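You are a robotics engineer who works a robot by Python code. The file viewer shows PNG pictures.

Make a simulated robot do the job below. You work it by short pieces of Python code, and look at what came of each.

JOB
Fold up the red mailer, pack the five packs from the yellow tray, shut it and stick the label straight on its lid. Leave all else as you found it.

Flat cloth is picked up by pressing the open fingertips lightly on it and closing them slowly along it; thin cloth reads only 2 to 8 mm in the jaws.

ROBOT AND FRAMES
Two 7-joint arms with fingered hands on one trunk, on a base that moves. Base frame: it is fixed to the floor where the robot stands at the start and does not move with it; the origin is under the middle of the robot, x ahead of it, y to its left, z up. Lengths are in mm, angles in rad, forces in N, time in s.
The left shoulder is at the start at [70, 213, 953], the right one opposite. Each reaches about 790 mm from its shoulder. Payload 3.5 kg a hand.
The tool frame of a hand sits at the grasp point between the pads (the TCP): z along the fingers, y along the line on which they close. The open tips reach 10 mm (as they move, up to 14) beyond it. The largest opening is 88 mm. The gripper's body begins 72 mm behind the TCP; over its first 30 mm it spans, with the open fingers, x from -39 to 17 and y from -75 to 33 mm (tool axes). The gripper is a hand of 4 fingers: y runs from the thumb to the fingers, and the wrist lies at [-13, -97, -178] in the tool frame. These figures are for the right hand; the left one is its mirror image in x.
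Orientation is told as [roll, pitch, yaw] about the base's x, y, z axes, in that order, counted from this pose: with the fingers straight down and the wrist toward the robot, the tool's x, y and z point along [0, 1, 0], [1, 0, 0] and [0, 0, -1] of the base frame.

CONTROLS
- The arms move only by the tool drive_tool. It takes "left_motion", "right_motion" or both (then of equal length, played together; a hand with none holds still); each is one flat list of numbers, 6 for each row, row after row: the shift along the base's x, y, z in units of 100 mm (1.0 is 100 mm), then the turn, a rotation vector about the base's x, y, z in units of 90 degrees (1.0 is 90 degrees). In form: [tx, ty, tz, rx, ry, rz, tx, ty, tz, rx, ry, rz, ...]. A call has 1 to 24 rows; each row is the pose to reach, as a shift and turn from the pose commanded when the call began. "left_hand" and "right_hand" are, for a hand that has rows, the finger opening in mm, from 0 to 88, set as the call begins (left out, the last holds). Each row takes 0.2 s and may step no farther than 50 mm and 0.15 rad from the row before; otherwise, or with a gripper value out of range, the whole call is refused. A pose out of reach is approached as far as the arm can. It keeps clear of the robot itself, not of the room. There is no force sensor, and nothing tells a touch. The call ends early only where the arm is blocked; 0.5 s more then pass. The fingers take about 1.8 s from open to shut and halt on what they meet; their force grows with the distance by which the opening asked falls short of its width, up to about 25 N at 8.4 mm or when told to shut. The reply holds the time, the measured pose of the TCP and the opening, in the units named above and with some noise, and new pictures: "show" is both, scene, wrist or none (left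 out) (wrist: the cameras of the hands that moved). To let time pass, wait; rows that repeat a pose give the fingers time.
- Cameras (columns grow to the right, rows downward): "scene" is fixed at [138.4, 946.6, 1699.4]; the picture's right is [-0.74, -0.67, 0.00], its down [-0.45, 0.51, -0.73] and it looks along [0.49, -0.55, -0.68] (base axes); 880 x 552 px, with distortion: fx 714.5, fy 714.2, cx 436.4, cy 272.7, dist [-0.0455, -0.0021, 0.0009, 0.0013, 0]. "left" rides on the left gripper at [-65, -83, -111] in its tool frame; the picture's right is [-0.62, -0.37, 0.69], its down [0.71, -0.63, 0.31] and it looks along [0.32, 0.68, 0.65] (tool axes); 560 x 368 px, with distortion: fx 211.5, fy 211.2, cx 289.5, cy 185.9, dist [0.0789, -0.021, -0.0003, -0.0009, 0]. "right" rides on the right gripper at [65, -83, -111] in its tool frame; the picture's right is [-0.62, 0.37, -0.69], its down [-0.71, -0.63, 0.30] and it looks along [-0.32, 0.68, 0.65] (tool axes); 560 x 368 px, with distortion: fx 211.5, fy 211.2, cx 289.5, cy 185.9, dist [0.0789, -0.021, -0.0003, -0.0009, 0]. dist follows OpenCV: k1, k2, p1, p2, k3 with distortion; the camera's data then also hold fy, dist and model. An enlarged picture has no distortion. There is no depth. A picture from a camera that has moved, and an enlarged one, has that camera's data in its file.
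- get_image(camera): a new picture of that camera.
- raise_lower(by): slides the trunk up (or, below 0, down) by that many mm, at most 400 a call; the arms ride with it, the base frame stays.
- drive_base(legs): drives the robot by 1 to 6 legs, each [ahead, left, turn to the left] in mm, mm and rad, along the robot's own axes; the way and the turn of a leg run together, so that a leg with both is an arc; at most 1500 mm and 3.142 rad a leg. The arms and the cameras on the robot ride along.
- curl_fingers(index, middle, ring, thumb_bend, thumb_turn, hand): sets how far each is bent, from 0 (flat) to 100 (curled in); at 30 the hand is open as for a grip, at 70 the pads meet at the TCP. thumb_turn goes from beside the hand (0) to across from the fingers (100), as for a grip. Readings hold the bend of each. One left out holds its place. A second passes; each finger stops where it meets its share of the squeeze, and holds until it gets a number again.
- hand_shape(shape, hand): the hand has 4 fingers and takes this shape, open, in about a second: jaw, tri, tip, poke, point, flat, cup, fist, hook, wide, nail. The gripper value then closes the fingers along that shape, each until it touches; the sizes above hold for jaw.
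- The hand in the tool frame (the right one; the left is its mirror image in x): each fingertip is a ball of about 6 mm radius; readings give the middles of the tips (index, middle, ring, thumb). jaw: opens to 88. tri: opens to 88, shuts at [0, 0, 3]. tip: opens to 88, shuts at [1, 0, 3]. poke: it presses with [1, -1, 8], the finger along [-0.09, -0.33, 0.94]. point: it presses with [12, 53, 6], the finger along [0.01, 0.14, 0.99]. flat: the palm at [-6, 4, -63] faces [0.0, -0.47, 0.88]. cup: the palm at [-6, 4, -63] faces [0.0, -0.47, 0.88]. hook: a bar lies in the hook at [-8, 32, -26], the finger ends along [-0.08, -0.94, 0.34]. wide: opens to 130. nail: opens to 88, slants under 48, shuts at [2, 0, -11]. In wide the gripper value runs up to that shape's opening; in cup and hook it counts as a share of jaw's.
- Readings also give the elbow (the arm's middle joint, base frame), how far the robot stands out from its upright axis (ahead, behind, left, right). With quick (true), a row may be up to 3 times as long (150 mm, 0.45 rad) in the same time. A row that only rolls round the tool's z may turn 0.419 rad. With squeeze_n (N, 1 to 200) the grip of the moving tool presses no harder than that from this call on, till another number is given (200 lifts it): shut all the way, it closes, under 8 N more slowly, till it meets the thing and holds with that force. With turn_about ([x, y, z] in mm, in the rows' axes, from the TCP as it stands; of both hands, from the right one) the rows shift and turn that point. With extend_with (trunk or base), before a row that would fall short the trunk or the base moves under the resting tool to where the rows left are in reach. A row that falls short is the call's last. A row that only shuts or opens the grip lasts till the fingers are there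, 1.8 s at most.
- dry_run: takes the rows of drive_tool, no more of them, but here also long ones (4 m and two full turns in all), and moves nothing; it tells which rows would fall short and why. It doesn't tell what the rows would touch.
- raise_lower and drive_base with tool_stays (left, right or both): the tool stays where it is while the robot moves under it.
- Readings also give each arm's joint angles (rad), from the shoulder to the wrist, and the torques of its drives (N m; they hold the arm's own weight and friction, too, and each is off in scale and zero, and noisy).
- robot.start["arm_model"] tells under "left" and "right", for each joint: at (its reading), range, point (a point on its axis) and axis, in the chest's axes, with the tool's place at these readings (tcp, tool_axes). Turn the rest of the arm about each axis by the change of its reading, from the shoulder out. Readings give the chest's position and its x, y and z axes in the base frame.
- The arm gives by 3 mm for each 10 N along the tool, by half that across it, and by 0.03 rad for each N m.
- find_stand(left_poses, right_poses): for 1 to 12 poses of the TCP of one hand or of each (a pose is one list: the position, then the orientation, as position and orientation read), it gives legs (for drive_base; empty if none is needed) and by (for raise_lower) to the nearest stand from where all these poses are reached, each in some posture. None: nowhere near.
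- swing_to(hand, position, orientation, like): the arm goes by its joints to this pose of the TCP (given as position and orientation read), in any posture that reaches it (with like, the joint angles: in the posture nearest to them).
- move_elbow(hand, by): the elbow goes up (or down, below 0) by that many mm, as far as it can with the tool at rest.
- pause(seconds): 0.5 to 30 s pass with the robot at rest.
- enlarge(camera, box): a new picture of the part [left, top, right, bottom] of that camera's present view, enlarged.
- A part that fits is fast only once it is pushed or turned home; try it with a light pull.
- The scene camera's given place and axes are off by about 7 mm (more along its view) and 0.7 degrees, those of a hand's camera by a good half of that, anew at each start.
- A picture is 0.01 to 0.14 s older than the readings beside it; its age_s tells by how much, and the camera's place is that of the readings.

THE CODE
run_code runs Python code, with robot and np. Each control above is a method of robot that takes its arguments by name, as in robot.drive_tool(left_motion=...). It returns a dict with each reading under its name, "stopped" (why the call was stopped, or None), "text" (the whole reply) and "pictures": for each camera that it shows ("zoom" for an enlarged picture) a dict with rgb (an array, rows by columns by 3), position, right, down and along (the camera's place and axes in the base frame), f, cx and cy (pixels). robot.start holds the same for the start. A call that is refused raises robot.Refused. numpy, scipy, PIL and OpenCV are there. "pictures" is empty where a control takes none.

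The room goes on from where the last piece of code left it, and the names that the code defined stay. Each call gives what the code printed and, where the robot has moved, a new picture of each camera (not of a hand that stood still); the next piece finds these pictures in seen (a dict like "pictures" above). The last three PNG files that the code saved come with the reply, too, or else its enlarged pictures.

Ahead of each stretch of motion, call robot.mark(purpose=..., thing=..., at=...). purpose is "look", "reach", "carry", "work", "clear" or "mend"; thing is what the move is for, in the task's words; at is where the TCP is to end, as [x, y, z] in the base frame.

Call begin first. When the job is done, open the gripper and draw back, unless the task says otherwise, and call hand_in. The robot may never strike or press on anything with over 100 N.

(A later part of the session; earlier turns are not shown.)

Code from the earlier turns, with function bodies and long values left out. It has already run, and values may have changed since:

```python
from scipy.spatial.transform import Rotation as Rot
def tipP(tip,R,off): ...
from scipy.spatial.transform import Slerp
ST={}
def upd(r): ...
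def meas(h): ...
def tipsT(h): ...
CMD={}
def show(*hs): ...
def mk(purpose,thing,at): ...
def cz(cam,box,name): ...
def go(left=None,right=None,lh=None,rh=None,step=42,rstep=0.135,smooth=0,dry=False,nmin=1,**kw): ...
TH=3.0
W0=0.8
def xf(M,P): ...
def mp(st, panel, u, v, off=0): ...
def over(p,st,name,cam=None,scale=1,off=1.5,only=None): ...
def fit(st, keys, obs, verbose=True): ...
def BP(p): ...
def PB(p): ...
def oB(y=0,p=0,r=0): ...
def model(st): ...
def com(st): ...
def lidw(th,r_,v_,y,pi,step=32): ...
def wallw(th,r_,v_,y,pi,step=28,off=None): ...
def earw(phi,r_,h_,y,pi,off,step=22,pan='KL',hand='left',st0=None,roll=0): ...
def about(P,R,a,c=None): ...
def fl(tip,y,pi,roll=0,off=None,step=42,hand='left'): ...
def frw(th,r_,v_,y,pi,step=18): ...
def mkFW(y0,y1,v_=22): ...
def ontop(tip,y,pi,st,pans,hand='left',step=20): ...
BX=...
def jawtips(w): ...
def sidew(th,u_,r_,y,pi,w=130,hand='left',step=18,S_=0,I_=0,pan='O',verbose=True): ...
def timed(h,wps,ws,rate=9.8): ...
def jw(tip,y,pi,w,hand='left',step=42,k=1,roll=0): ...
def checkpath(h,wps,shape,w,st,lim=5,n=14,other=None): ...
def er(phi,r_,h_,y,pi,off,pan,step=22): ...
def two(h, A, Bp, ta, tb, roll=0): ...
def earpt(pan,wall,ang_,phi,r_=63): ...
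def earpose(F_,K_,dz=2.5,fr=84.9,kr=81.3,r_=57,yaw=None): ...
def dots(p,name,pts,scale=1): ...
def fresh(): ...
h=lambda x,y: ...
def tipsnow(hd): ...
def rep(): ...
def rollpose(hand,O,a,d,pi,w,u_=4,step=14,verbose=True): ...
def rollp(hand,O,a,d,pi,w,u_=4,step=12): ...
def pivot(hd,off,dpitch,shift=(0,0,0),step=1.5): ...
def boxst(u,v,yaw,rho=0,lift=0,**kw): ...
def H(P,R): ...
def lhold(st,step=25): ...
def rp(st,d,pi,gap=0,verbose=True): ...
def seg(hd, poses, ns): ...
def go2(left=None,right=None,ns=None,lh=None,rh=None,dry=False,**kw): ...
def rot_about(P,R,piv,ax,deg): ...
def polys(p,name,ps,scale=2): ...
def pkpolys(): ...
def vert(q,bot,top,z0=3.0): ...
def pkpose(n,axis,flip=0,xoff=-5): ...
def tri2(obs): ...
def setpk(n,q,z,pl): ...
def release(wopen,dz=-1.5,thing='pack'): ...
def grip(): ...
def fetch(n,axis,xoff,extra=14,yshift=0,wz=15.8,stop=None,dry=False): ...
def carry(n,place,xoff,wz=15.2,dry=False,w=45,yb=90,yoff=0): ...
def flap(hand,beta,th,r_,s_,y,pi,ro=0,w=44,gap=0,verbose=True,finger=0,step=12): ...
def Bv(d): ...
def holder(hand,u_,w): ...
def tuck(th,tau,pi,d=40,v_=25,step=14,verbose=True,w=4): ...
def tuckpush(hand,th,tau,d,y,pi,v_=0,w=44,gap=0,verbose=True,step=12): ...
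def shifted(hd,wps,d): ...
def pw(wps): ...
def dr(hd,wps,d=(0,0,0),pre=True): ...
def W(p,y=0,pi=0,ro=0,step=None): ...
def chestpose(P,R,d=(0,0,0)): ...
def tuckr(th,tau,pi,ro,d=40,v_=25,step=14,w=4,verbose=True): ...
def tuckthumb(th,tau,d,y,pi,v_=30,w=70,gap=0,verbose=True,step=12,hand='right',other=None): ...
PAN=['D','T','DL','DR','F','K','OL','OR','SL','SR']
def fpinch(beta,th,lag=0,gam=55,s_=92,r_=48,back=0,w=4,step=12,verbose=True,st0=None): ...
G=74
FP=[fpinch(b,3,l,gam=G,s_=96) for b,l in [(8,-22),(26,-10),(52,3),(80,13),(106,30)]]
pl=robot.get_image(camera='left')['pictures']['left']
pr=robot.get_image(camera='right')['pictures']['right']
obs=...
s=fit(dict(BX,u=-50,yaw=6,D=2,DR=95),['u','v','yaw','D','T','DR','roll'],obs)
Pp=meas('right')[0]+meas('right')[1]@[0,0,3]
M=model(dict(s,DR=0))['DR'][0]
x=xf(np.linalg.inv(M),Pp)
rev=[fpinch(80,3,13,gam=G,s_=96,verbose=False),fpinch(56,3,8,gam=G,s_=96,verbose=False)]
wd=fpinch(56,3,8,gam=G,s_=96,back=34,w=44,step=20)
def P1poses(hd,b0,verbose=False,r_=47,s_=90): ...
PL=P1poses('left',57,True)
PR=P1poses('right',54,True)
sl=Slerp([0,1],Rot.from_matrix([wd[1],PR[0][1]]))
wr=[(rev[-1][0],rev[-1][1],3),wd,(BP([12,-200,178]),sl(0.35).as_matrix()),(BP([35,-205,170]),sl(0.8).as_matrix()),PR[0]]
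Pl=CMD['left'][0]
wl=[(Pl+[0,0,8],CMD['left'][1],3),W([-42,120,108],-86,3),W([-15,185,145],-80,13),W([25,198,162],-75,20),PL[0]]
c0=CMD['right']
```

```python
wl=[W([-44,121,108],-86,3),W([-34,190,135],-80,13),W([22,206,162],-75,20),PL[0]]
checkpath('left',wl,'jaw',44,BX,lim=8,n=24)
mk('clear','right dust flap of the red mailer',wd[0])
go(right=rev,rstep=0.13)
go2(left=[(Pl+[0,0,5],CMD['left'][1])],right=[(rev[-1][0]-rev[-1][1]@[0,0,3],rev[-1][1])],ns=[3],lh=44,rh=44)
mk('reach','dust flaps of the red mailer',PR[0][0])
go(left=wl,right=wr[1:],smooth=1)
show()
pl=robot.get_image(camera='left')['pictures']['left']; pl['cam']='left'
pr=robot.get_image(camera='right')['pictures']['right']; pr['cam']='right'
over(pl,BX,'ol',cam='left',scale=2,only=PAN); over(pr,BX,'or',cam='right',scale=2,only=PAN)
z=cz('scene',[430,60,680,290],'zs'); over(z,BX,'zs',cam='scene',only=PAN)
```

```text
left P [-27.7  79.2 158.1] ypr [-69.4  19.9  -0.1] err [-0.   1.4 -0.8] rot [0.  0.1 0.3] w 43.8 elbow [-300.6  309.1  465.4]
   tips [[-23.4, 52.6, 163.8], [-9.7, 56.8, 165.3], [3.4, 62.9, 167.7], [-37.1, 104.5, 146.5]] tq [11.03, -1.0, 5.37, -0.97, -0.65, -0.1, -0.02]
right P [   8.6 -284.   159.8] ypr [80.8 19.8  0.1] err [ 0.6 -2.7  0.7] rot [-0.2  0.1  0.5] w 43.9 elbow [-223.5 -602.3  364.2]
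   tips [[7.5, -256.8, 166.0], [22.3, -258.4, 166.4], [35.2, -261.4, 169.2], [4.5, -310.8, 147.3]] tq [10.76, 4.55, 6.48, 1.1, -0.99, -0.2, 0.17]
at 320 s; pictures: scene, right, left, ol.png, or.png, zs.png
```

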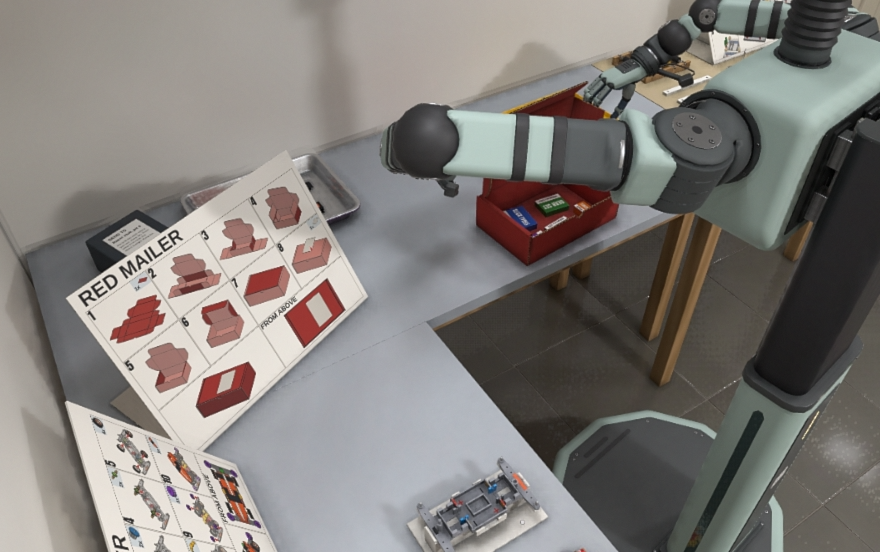

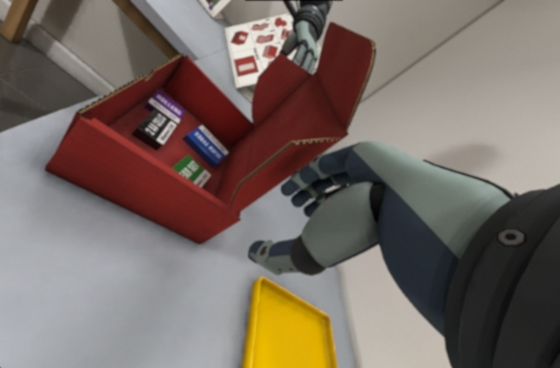

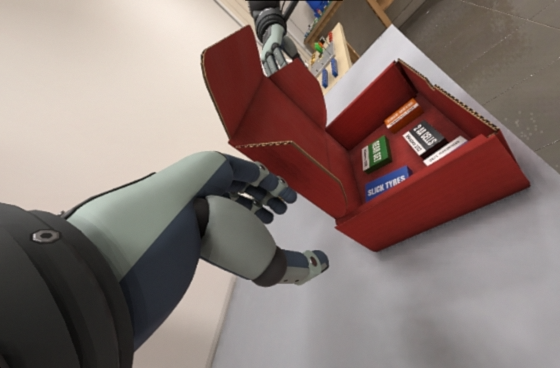

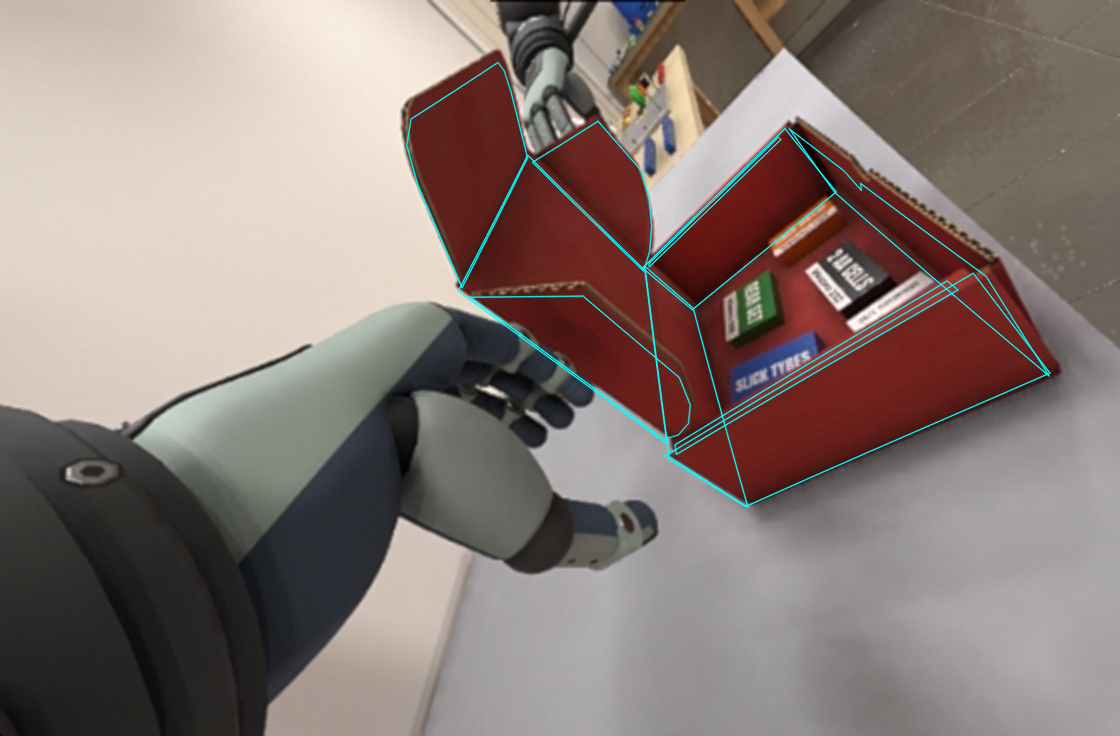

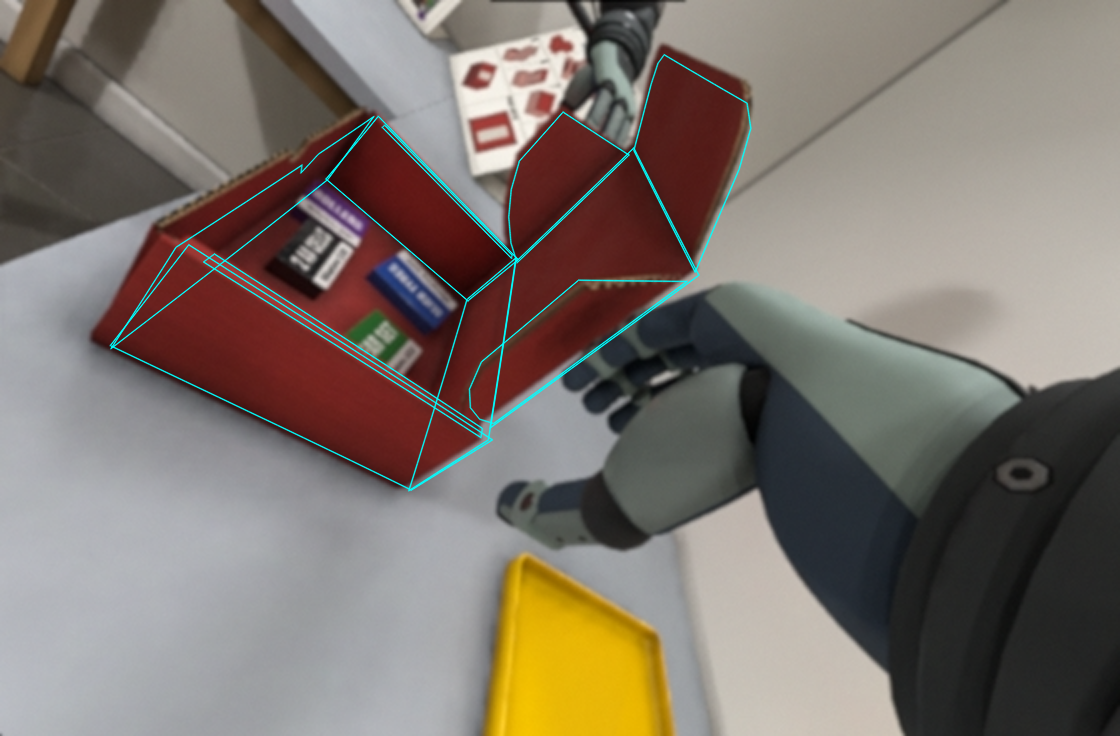

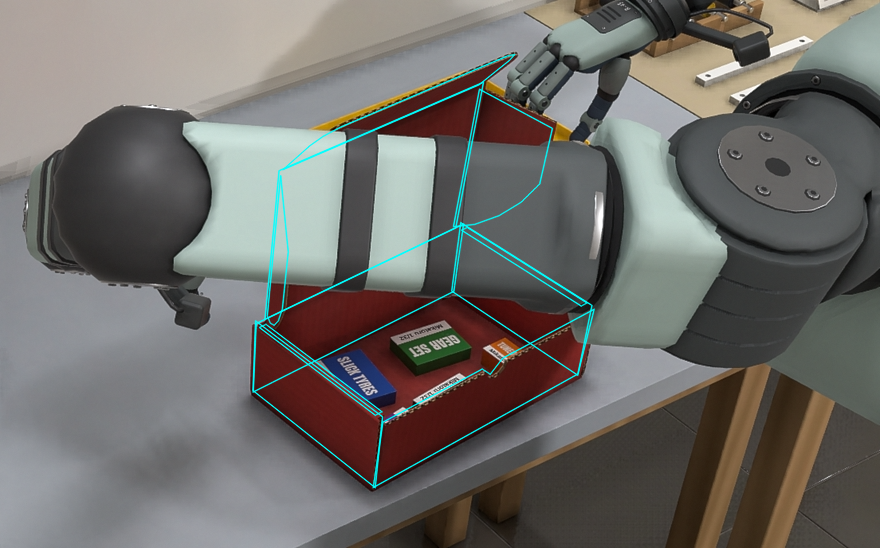

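```python
BX.update(u=-53.2,v=-105,yaw=5.3,DL=59,DR=52)
PL=[(p+Bv([0,-1.8,0.5]),R,s_) for p,R,s_ in P1poses('left',57)]
PR=[(p+Bv([0,2.4,-0.3]),R,s_) for p,R,s_ in P1poses('right',52)]
mk('work','dust flaps and lid of the red mailer',PR[4][0])
go2(left=PL[1:5],right=PR[1:5],ns=[1,2,2,2])
show()
pl=robot.get_image(camera='left')['pictures']['left']; pl['cam']='left'
pr=robot.get_image(camera='right')['pictures']['right']; pr['cam']='right'
s=dict(BX,D=25.3,DL=96,DR=96)
over(pl,s,'ol',cam='left',scale=2,only=PAN); over(pr,s,'or',cam='right',scale=2,only=PAN)
z=cz('scene',[430,60,680,290],'zs'); over(z,s,'zs',cam='scene',only=PAN)
```

```text
left P [-74.9  33.1 131.3] ypr [-69.3  20.   -0.1] err [-1.6  2.5 -0. ] rot [-0.   0.1  0.4] w 44.0 elbow [-306.7  311.2  452.4]
   tips [[-69.2, 6.3, 137.1], [-57.2, 9.5, 138.0], [-43.7, 16.8, 140.9], [-84.2, 58.4, 119.7]] tq [9.47, -1.42, 5.35, -0.37, -0.75, -0.54, 0.01]
right P [ -51.2 -240.7  130.3] ypr [80.5 20.   0.3] err [-3.2  0.6 -0.2] rot [0.  0.3 0.3] w 43.9 elbow [-235.8 -606.5  353. ]
   tips [[-52.1, -213.6, 136.6], [-37.4, -215.2, 137.0], [-24.5, -218.3, 139.7], [-55.4, -267.4, 117.7]] tq [10.34, 3.27, 5.67, 1.48, -0.92, -0.39, 0.11]
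at 322 s; pictures: scene, right, left, ol.png, or.png, zs.png
```

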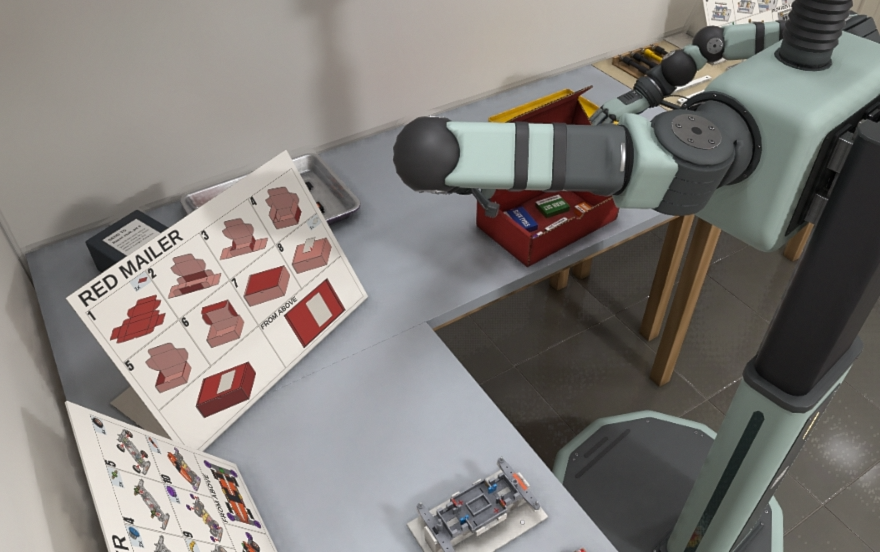

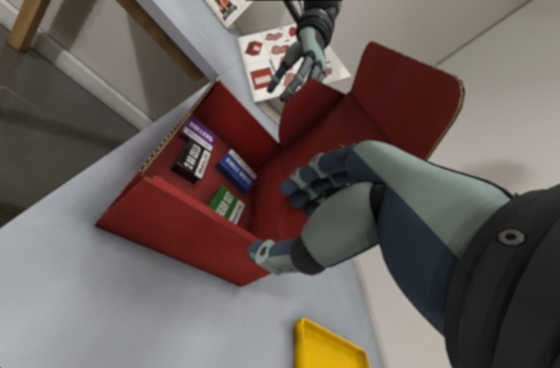

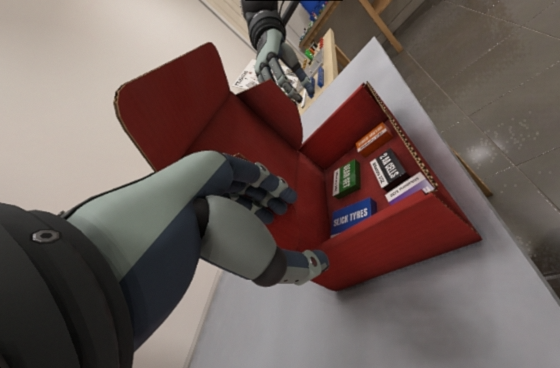

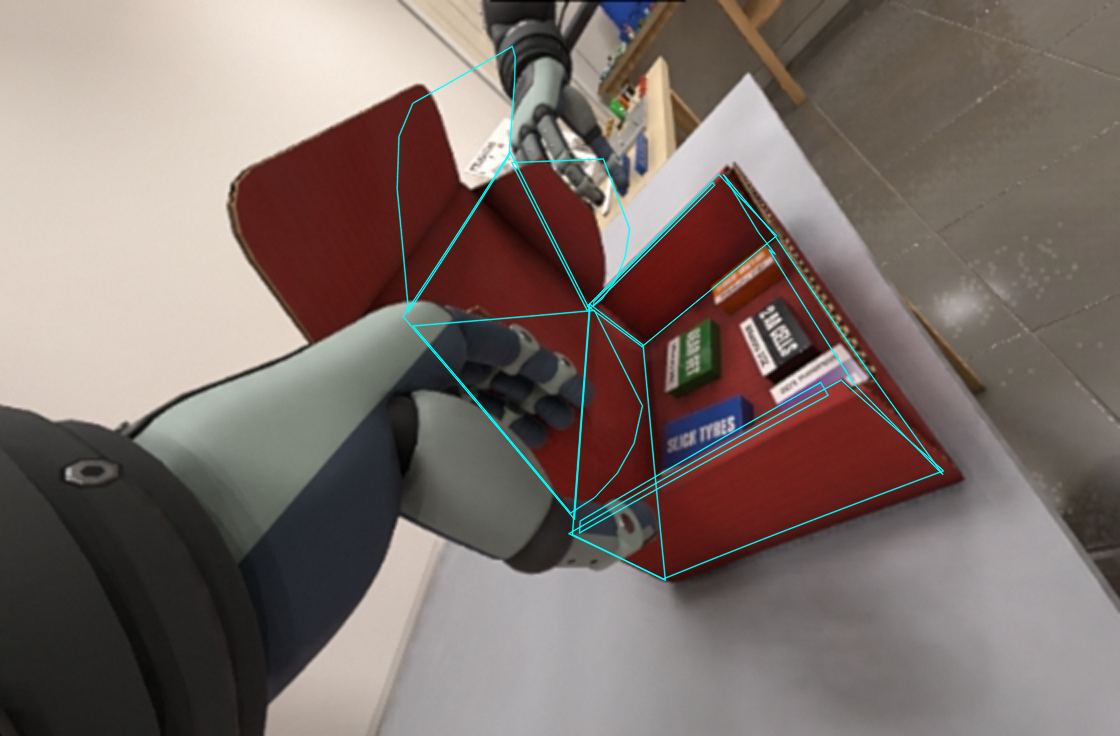

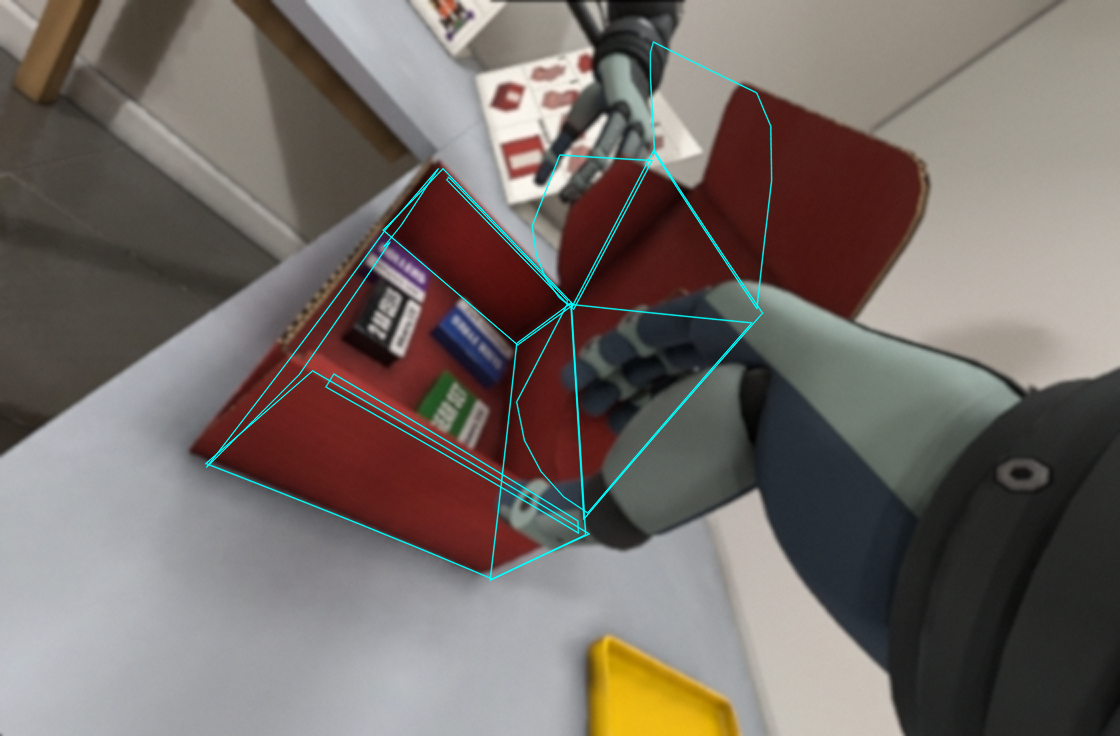

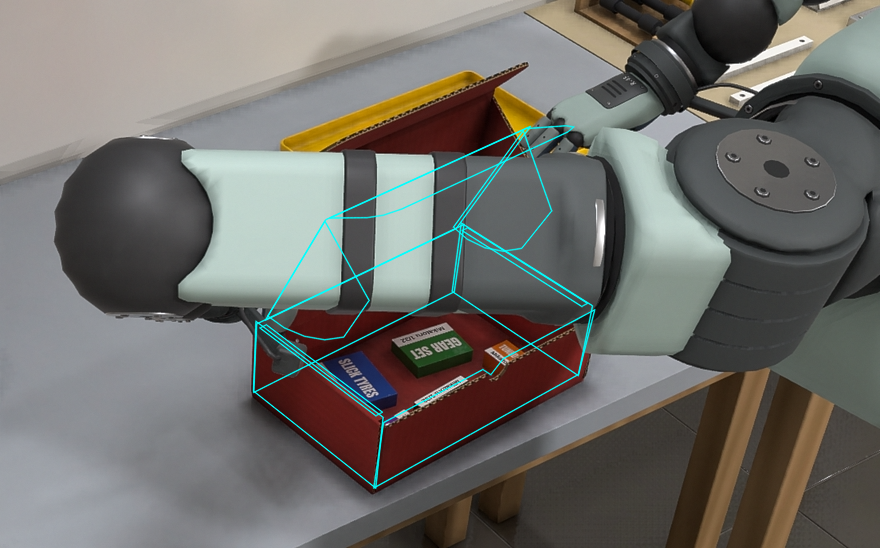

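```python
zl=cz('left',[190,30,370,150],'zl'); zr=cz('right',[230,30,410,150],'zr')
obs=[(pl,'T',(362,-94,0),h(417,86)),(pl,'D',(300,-109.5,0),h(464,186)),(pl,'base',(-79,120.5,-1.5),h(963,481)),(pl,'base',(79,120.5,-1.5),h(668,583)),(pl,'F',(-149.3,-119,0),h(730,165)),
(pr,'T',(362,94,0),h(745,83)),(pr,'D',(300,109.5,0),h(697,187)),(pr,'base',(-79,-120.5,-1.5),h(191,450)),(pr,'base',(79,-120.5,-1.5),h(488,571)),(pr,'F',(-149.3,119,0),h(436,163)),(z,'T',(362,-94,0),(526,63))]
s=fit(dict(BX,D=8,DL=92,DR=92),['u','v','yaw','D','T'],obs)
over(pl,s,'ol',cam='left',scale=2,only=PAN)
for hd,n,sg in(('left','DL',1),('right','DR',-1)):
    Mi=np.linalg.inv(model(dict(s,DL=90,DR=90))[n][0])
    print(hd,[ (lambda x:[round(x[0]-152),round(sg*x[1]-108),round(x[2]-W0-TH/2,1)])(xf(Mi,t)) for t in tipsT(hd)])
```

```text
{'u': -57.1, 'v': -101.9, 'yaw': 4.6, 'F': 87.5, 'K': 90.7, 'D': 7.7, 'DL': 92, 'roll': 0, 'KL': 90, 'T': 29.5, 'tilt': 0, 'FL': 90, 'OL': 90, 'SL': 90, 'IL': 90, 'FR': 90, 'KR': 90, 'OR': 90, 'SR': 90, 'IR': 90, 'DR': 92, 'w': 0} 
res mm [[2.4, 2.4], [1.6, -2.8], [1.3, 0.9], [-0.7, 2.9], [1.2, 2.7], [-1.9, 4.5], [-0.2, -3.8], [-1.5, 1.4], [-1.9, 4.1], [-1.0, -0.3], [-2.7, -1.1]]
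left [[72, 71, np.float64(-0.8)], [71, 58, np.float64(-3.1)], [72, 44, np.float64(-9.2)], [56, 84, np.float64(-54.0)]]
right [[72, 71, np.float64(-3.7)], [70, 57, np.float64(-6.5)], [71, 44, np.float64(-10.6)], [54, 82, np.float64(-57.1)]]
at 322 s; pictures: zl.png, zr.png, ol.png
```

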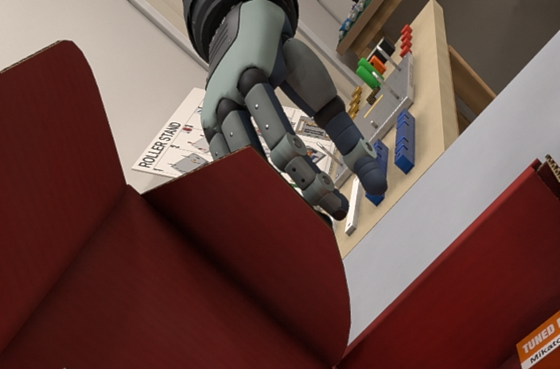

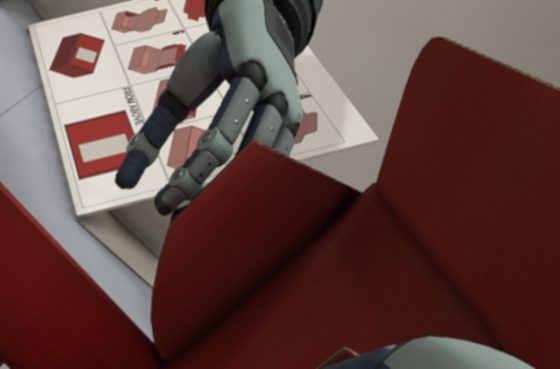

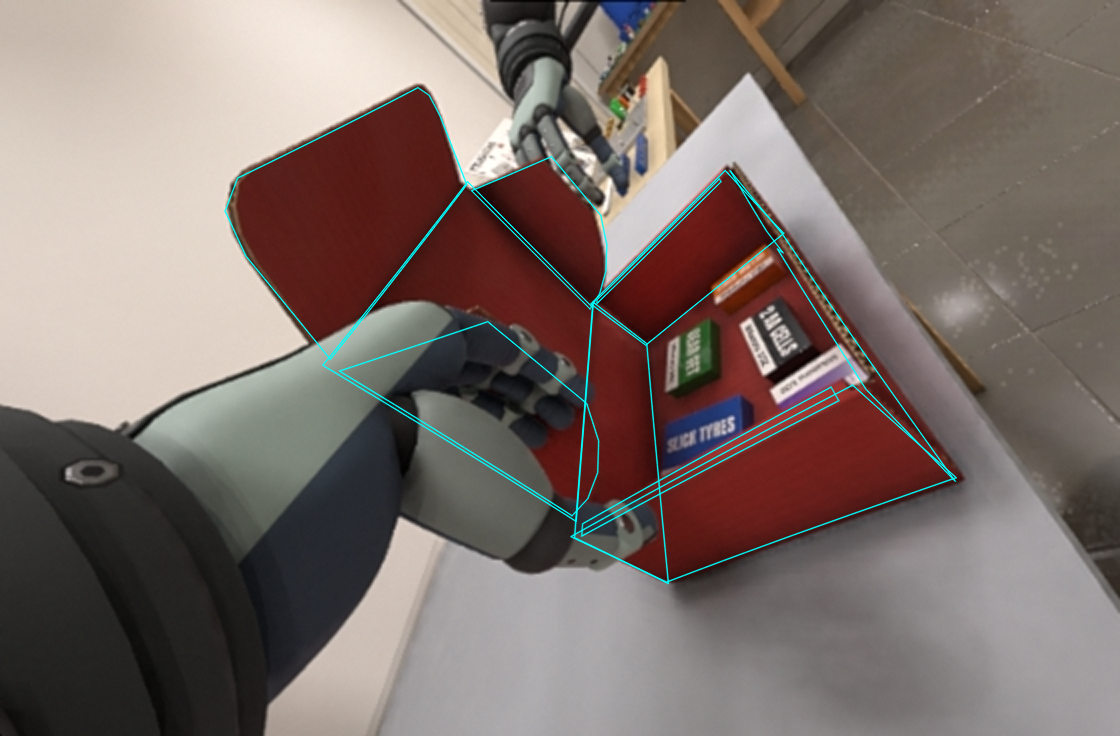

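```python
BX.update(u=-55.5,v=-103.5,yaw=4.9,D=3,T=33,DL=58,DR=53)
def lidpose(hd,th,s_,n_,v_,y=80,pi=20,dth=0,step=12,off=None):
    sg=1 if hd=='left' else -1
    st=dict(BX,D=th+90-BX['K']); tip=mp(st,'D',152+s_,sg*v_,n_)
    R=Rot.from_rotvec(-np.radians(th+dth)*Bv([0,1,0])).as_matrix()@oB(-y*sg,pi)
    off=jawtips(44)[0]*[sg,1,1] if off is None else off
    return (tipP(tip,R,off),R,step)
OUT={}
for hd,sg in(('left',1),('right',-1)):
    P0_,R0c=CMD[hd]; pre=lidpose(hd,3,105,19,141,step=25)
    OUT[hd]=[(P0_+Bv([4,22*sg,6]),R0c,22),(P0_+Bv([16,46*sg,22]),R0c,25),pre]
    print(hd,PB(P0_).round(0),PB(pre[0]).round(0))
    checkpath(hd,OUT[hd],'jaw',44,BX,lim=5,n=12)
    print(dr(hd,OUT[hd]+[lidpose(hd,th,s_,24,110) for th,s_ in[(4,105),(20,103),(40,99),(57,96)]],pre=False))
```

```text
left [ -6. 135. 131.] [ 53. 169. 175.]
left 0 [ -4.9 142.6 133.4] {'middle/DL': 2, 'ring/DL': -8, 'palm/DL': 2}
left 1 [ -3.5 150.1 135.4] {'middle/DL': -2, 'ring/DL': -8}
left 2 [ -2.  157.5 137.6] {'middle/DL': -5, 'ring/DL': -6}
left 3 [  1.4 164.4 142.2] {'middle/DL': -8, 'ring/DL': 2}
left 4 [  4.8 171.2 146.8] {'index/DL': 3, 'middle/DL': -2}
left 5 [  8.3 178.1 151.3] {'index/DL': 3}
left 6 [ 14.1 179.9 155.5] {'index/DL': 2}
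left 7 [ 21.9 177.8 159.3] {'index/DL': 3}
left 8 [ 29.7 175.7 163.2] {'index/DL': 5}
every row is in reach
right [  -4. -138.  131.] [  53. -169.  175.]
right 0 [  -3.  -145.5  132.6] {'middle/DR': 4, 'ring/DR': -8, 'palm/DR': -1}
right 1 [  -1.6 -152.9  134.6] {'middle/DR': 0, 'ring/DR': -8}
right 2 [  -0.2 -160.3  136.7] {'middle/DR': -3, 'ring/DR': -7}
right 3 [   3.2 -167.1  141.3] {'middle/DR': -8, 'ring/DR': 0}
right 4 [   6.6 -174.   145.8] {'index/DR': 3, 'middle/DR': -5}
right 5 [  10.1 -180.8  150.4] {'index/DR': 3, 'middle/DR': 3}
right 6 [  15.6 -182.6  154.7] {'index/DR': 1}
right 7 [  23.1 -179.9  158.7] {'index/DR': -1}
right 8 [  30.6 -177.3  162.7] {'index/DR': 2}
right 9 [  38.1 -174.6  166.7] {'index/DR': 4}
every row is in reach
at 322 s; pictures: scene
```

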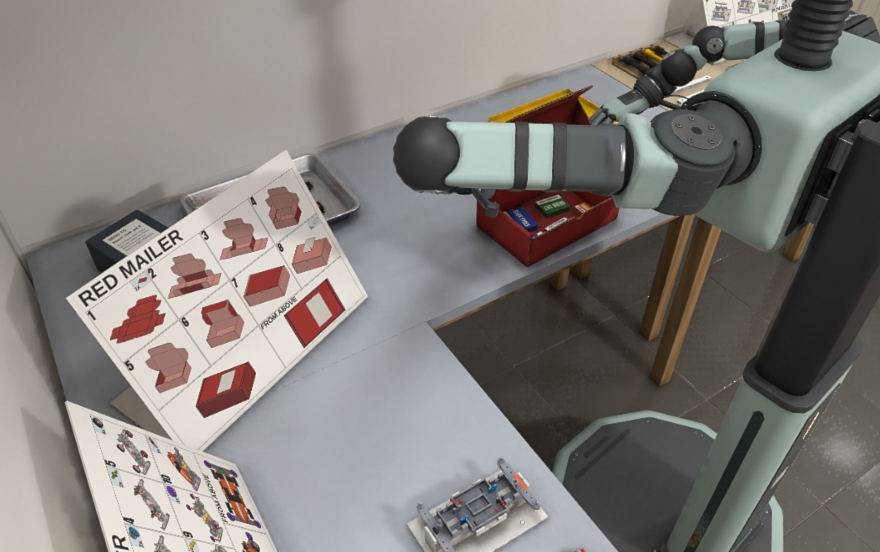

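```python
for hd,sg in(('left',1),('right',-1)):
    P0_,R0c=CMD[hd]; om=jawtips(44)[1]*[sg,1,1]; m0=P0_+R0c@om; Ry=oB(-97*sg,20)
    OUT[hd]=[(tipP(m0+Bv([3,9*sg,4]),Ry,om),Ry),(tipP(m0+Bv([24,18*sg,18]),Ry,om),Ry),(tipP(m0+Bv([42,36*sg,34]),oB(-88*sg,20),om),oB(-88*sg,20)),lidpose(hd,3,105,18,141)]
    print([PB(w[0]).round(0).tolist() for w in OUT[hd]])
assert go2(left=OUT['left'],right=OUT['right'],ns=[3,1,2,1],dry=True)
mk('mend','dust flaps and lid of the red mailer',OUT['right'][-1][0])
go2(left=OUT['left'],right=OUT['right'],ns=[3,1,2,1])
upd(robot.curl_fingers(ring=29,hand='left')); upd(robot.curl_fingers(ring=29,hand='right'))
show()
print(ST['left_fingertips'],ST['right_fingertips'],ST['left_bend'],ST['right_bend'])
pl=robot.get_image(camera='left')['pictures']['left']; pl['cam']='left'
pr=robot.get_image(camera='right')['pictures']['right']; pr['cam']='right'
over(pl,BX,'ol',cam='left',scale=2,only=PAN); over(pr,BX,'or',cam='right',scale=2,only=PAN)
z=cz('scene',[430,60,680,290],'zs'); over(z,BX,'zs',cam='scene',only=PAN)
```

```text
[[7.0, 148.0, 135.0], [28.0, 157.0, 149.0], [42.0, 174.0, 165.0], [54.0, 169.0, 175.0]]
[[9.0, -151.0, 135.0], [30.0, -160.0, 149.0], [43.0, -177.0, 165.0], [54.0, -169.0, 175.0]]
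7 rows: every row is in reach
left P [-15.8  70.4 173.5] ypr [-76.2  20.4   3.2] err [ 0.4  0.7 -1.2] rot [0.1 0.  0. ] w 42.3 elbow [-290.2  301.4  465.4]
   tips [[-13.1, 43.1, 179.3], [-0.9, 45.1, 180.8], [18.4, 28.2, 192.6], [-21.9, 96.6, 161.7]] tq [10.94, -1.19, 5.76, -1.35, -0.69, -0.23, 0.02]
right P [  11.  -268.1  174.6] ypr [86.3 20.7 -2.8] err [-1.8 -0.6 -0.1] rot [0.3 0.4 0.4] w 41.9 elbow [-208.6 -592.8  366. ]
   tips [[7.5, -241.2, 181.0], [22.0, -241.3, 182.5], [37.1, -221.4, 193.4], [9.6, -295.0, 161.7]] tq [11.84, 3.41, 6.34, 0.79, -0.94, -0.27, 0.13]
[[-4.2, 27.5, 3.8], [8.2, 28.9, 3.4], [23.1, 52.8, 0.5], [0.2, -29.3, 1.7]] [[5.4, 27.2, 3.2], [-9.1, 28.5, 2.8], [-23.0, 51.9, 0.7], [-0.3, -29.7, 2.6]] [50.0, 50.0, 28.0, 49.0, 100.0] [50.0, 50.0, 28.0, 50.0, 100.0]
at 327 s; pictures: scene, right, left, ol.png, or.png, zs.png
```

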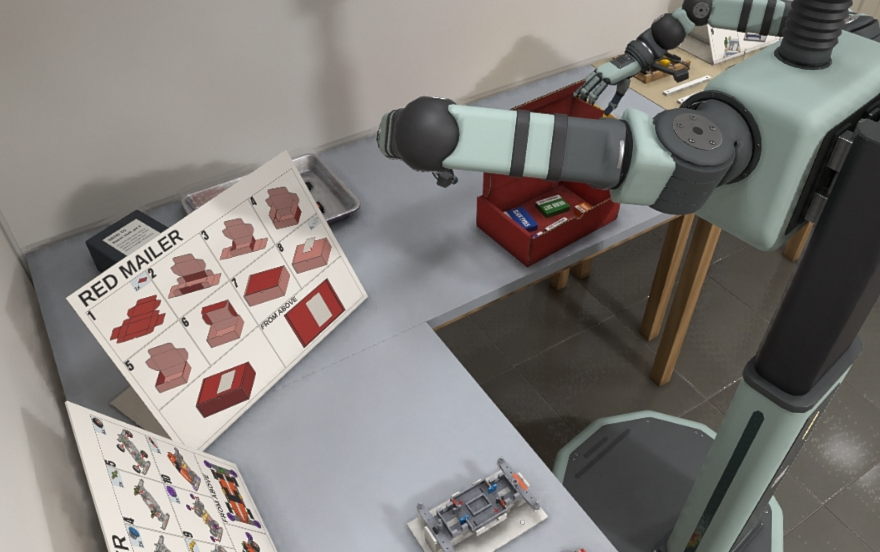

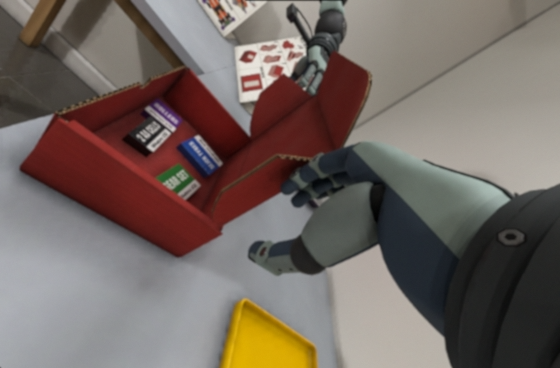

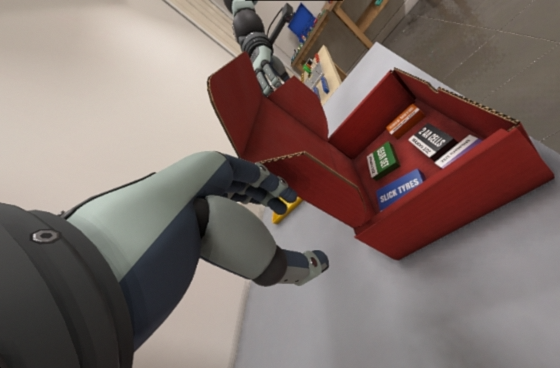

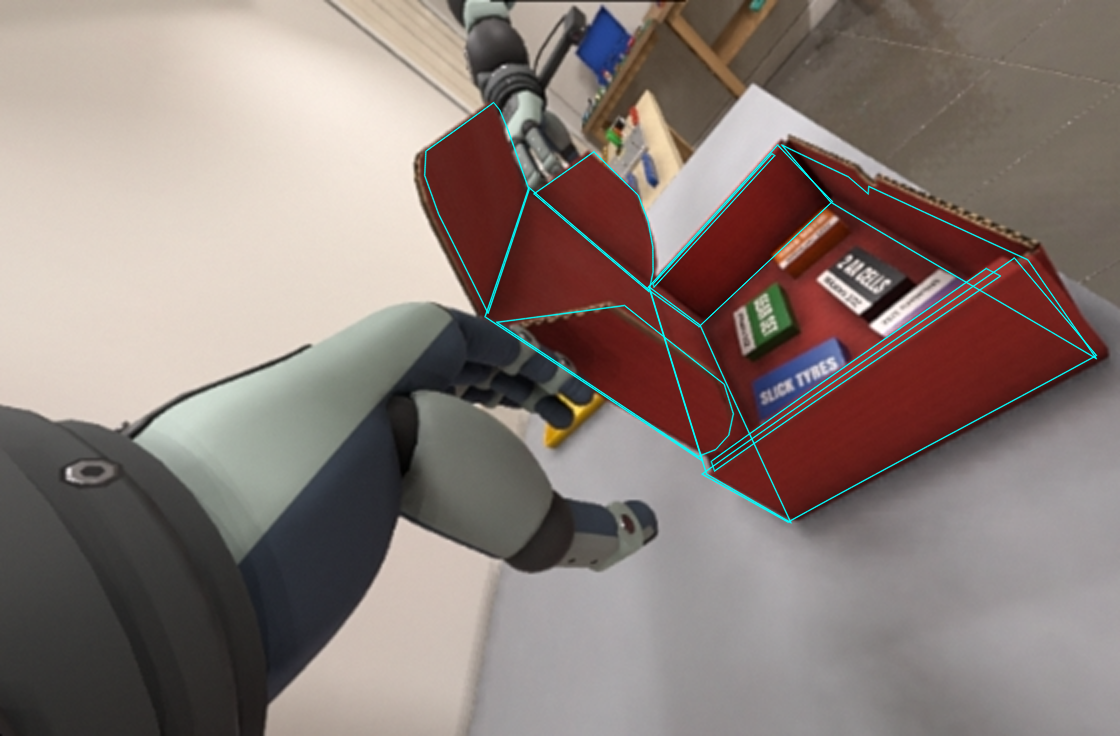

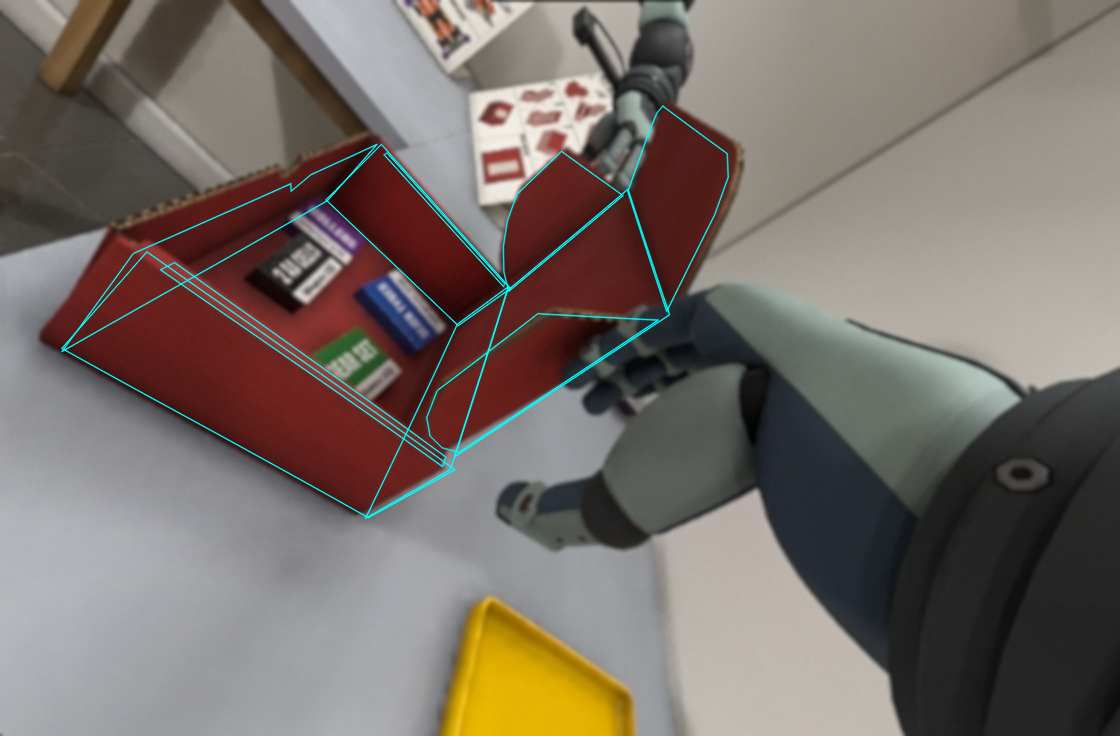

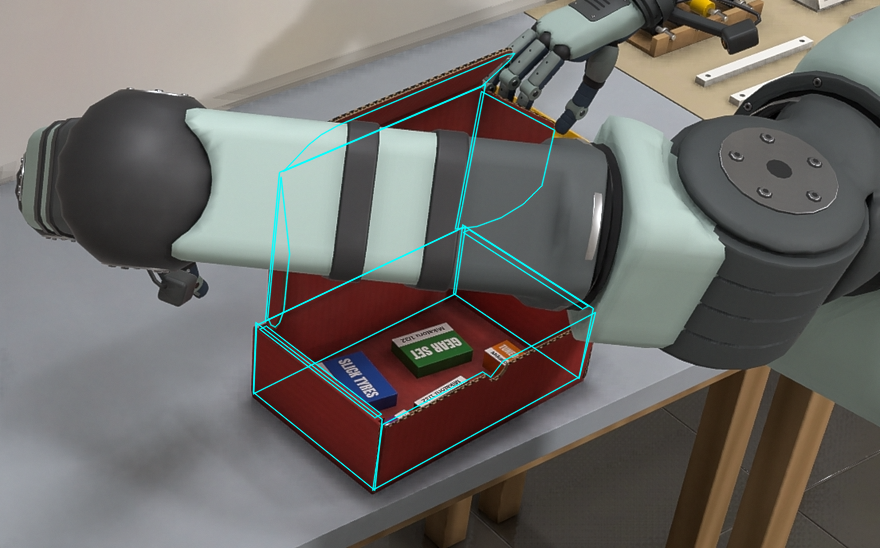

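```python
def inlid(X,th,st=None):
    x=xf(np.linalg.inv(model(dict(st or BX,D=th+90-BX['K']))['D'][0]),X); return np.array([x[0]-152,x[1],x[2]-W0-TH/2])
FT={hd:np.array(ST[hd+'_fingertips']) for hd in('left','right')}
for hd in FT:
    print(hd,'now',[inlid(t,3.7).round(1).tolist() for t in tipsT(hd)])
    for y,pi in[(80,20),(76,20),(76,12)]:
        P,R,_=lidpose(hd,4,103,24,110,y=y,pi=pi)
        print('  ',y,pi,[inlid(P+R@t,4).round(1).tolist() for t in FT[hd]])
```

```text
left now [[104.2, 142.4, 15.7], [104.9, 143.4, 3.2], [115.6, 124.9, -15.3], [86.9, 196.5, 20.9]]
   80 20 [[103.3, 110.8, 23.3], [104.2, 111.8, 10.9], [115.1, 93.2, -7.5], [85.9, 164.8, 28.4]]
   76 20 [[103.3, 110.8, 23.4], [104.2, 112.7, 11.1], [115.1, 95.5, -8.6], [85.9, 164.4, 32.2]]
   76 12 [[103.4, 110.8, 23.4], [104.1, 112.5, 11.0], [111.9, 94.0, -8.9], [93.7, 166.2, 32.6]]
right now [[106.2, -142.6, 19.3], [106.7, -143.9, 4.8], [116.5, -125.3, -12.6], [87.0, -196.3, 23.0]]
   80 20 [[103.8, -111.1, 24.6], [104.6, -112.5, 10.1], [114.6, -94.0, -7.3], [84.9, -164.9, 28.3]]
   76 20 [[103.8, -111.0, 24.7], [104.6, -113.5, 10.3], [114.6, -96.2, -8.3], [84.9, -164.5, 32.1]]
   76 12 [[103.9, -110.9, 24.6], [104.6, -113.2, 10.3], [111.5, -94.8, -8.6], [92.7, -166.4, 32.6]]
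at 327 s; pictures: none, as the robot has not moved
```

```python
S1=[(4,105,19,124),(6,104,22,109),(23,102,23,109)]
PL=[lidpose('left',*a) for a in S1]; PR=[lidpose('right',*a) for a in S1]
S2=[(34,100,23,109),(46,98,23,109),(57,96,23,109)]
assert go2(left=PL+[lidpose('left',*a) for a in S2],right=PR+[lidpose('right',*a) for a in S2],ns=[1,2,3,2,2,2],dry=True)
mk('work','dust flaps and lid of the red mailer',lidpose('right',*S2[-1])[0])
go2(left=PL,right=PR,ns=[1,2,3])
show()
pl=robot.get_image(camera='left')['pictures']['left']; pl['cam']='left'
pr=robot.get_image(camera='right')['pictures']['right']; pr['cam']='right'
s=dict(BX,D=22.3,DL=100,DR=100)
over(pl,s,'ol',cam='left',scale=2,only=PAN); over(pr,s,'or',cam='right',scale=2,only=PAN)
z=cz('scene',[430,60,680,290],'zs'); over(z,s,'zs',cam='scene',only=PAN)
```

```text
12 rows: every row is in reach
left P [-49.3  37.5 156.9] ypr [-83.6  22.7  24.5] err [-0.4  2.7  0.7] rot [-0.5  0.   0.5] w 35.3 elbow [-323.1  322.5  449.6]
   tips [[-48.9, 17.1, 160.8], [-37.0, 16.0, 168.1], [-23.2, -5.0, 185.7], [-51.4, 63.9, 144.2]] tq [8.21, -3.19, 5.51, 1.31, -0.79, -0.87, 0.0]
right P [ -26.2 -241.8  156.9] ypr [ 93.8  22.5 -24.7] err [-0.7 -3.1  0.7] rot [ 0.3 -0.1 -0.2] w 36.3 elbow [-253.2 -620.   358.8]
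   tips [[-30.5, -219.2, 161.3], [-17.1, -218.0, 168.4], [-8.3, -195.4, 185.8], [-23.1, -268.3, 143.5]] tq [7.97, 1.74, 4.54, 3.65, -1.24, -0.77, 0.1]
at 328 s; pictures: scene, right, left, ol.png, or.png, zs.png
```

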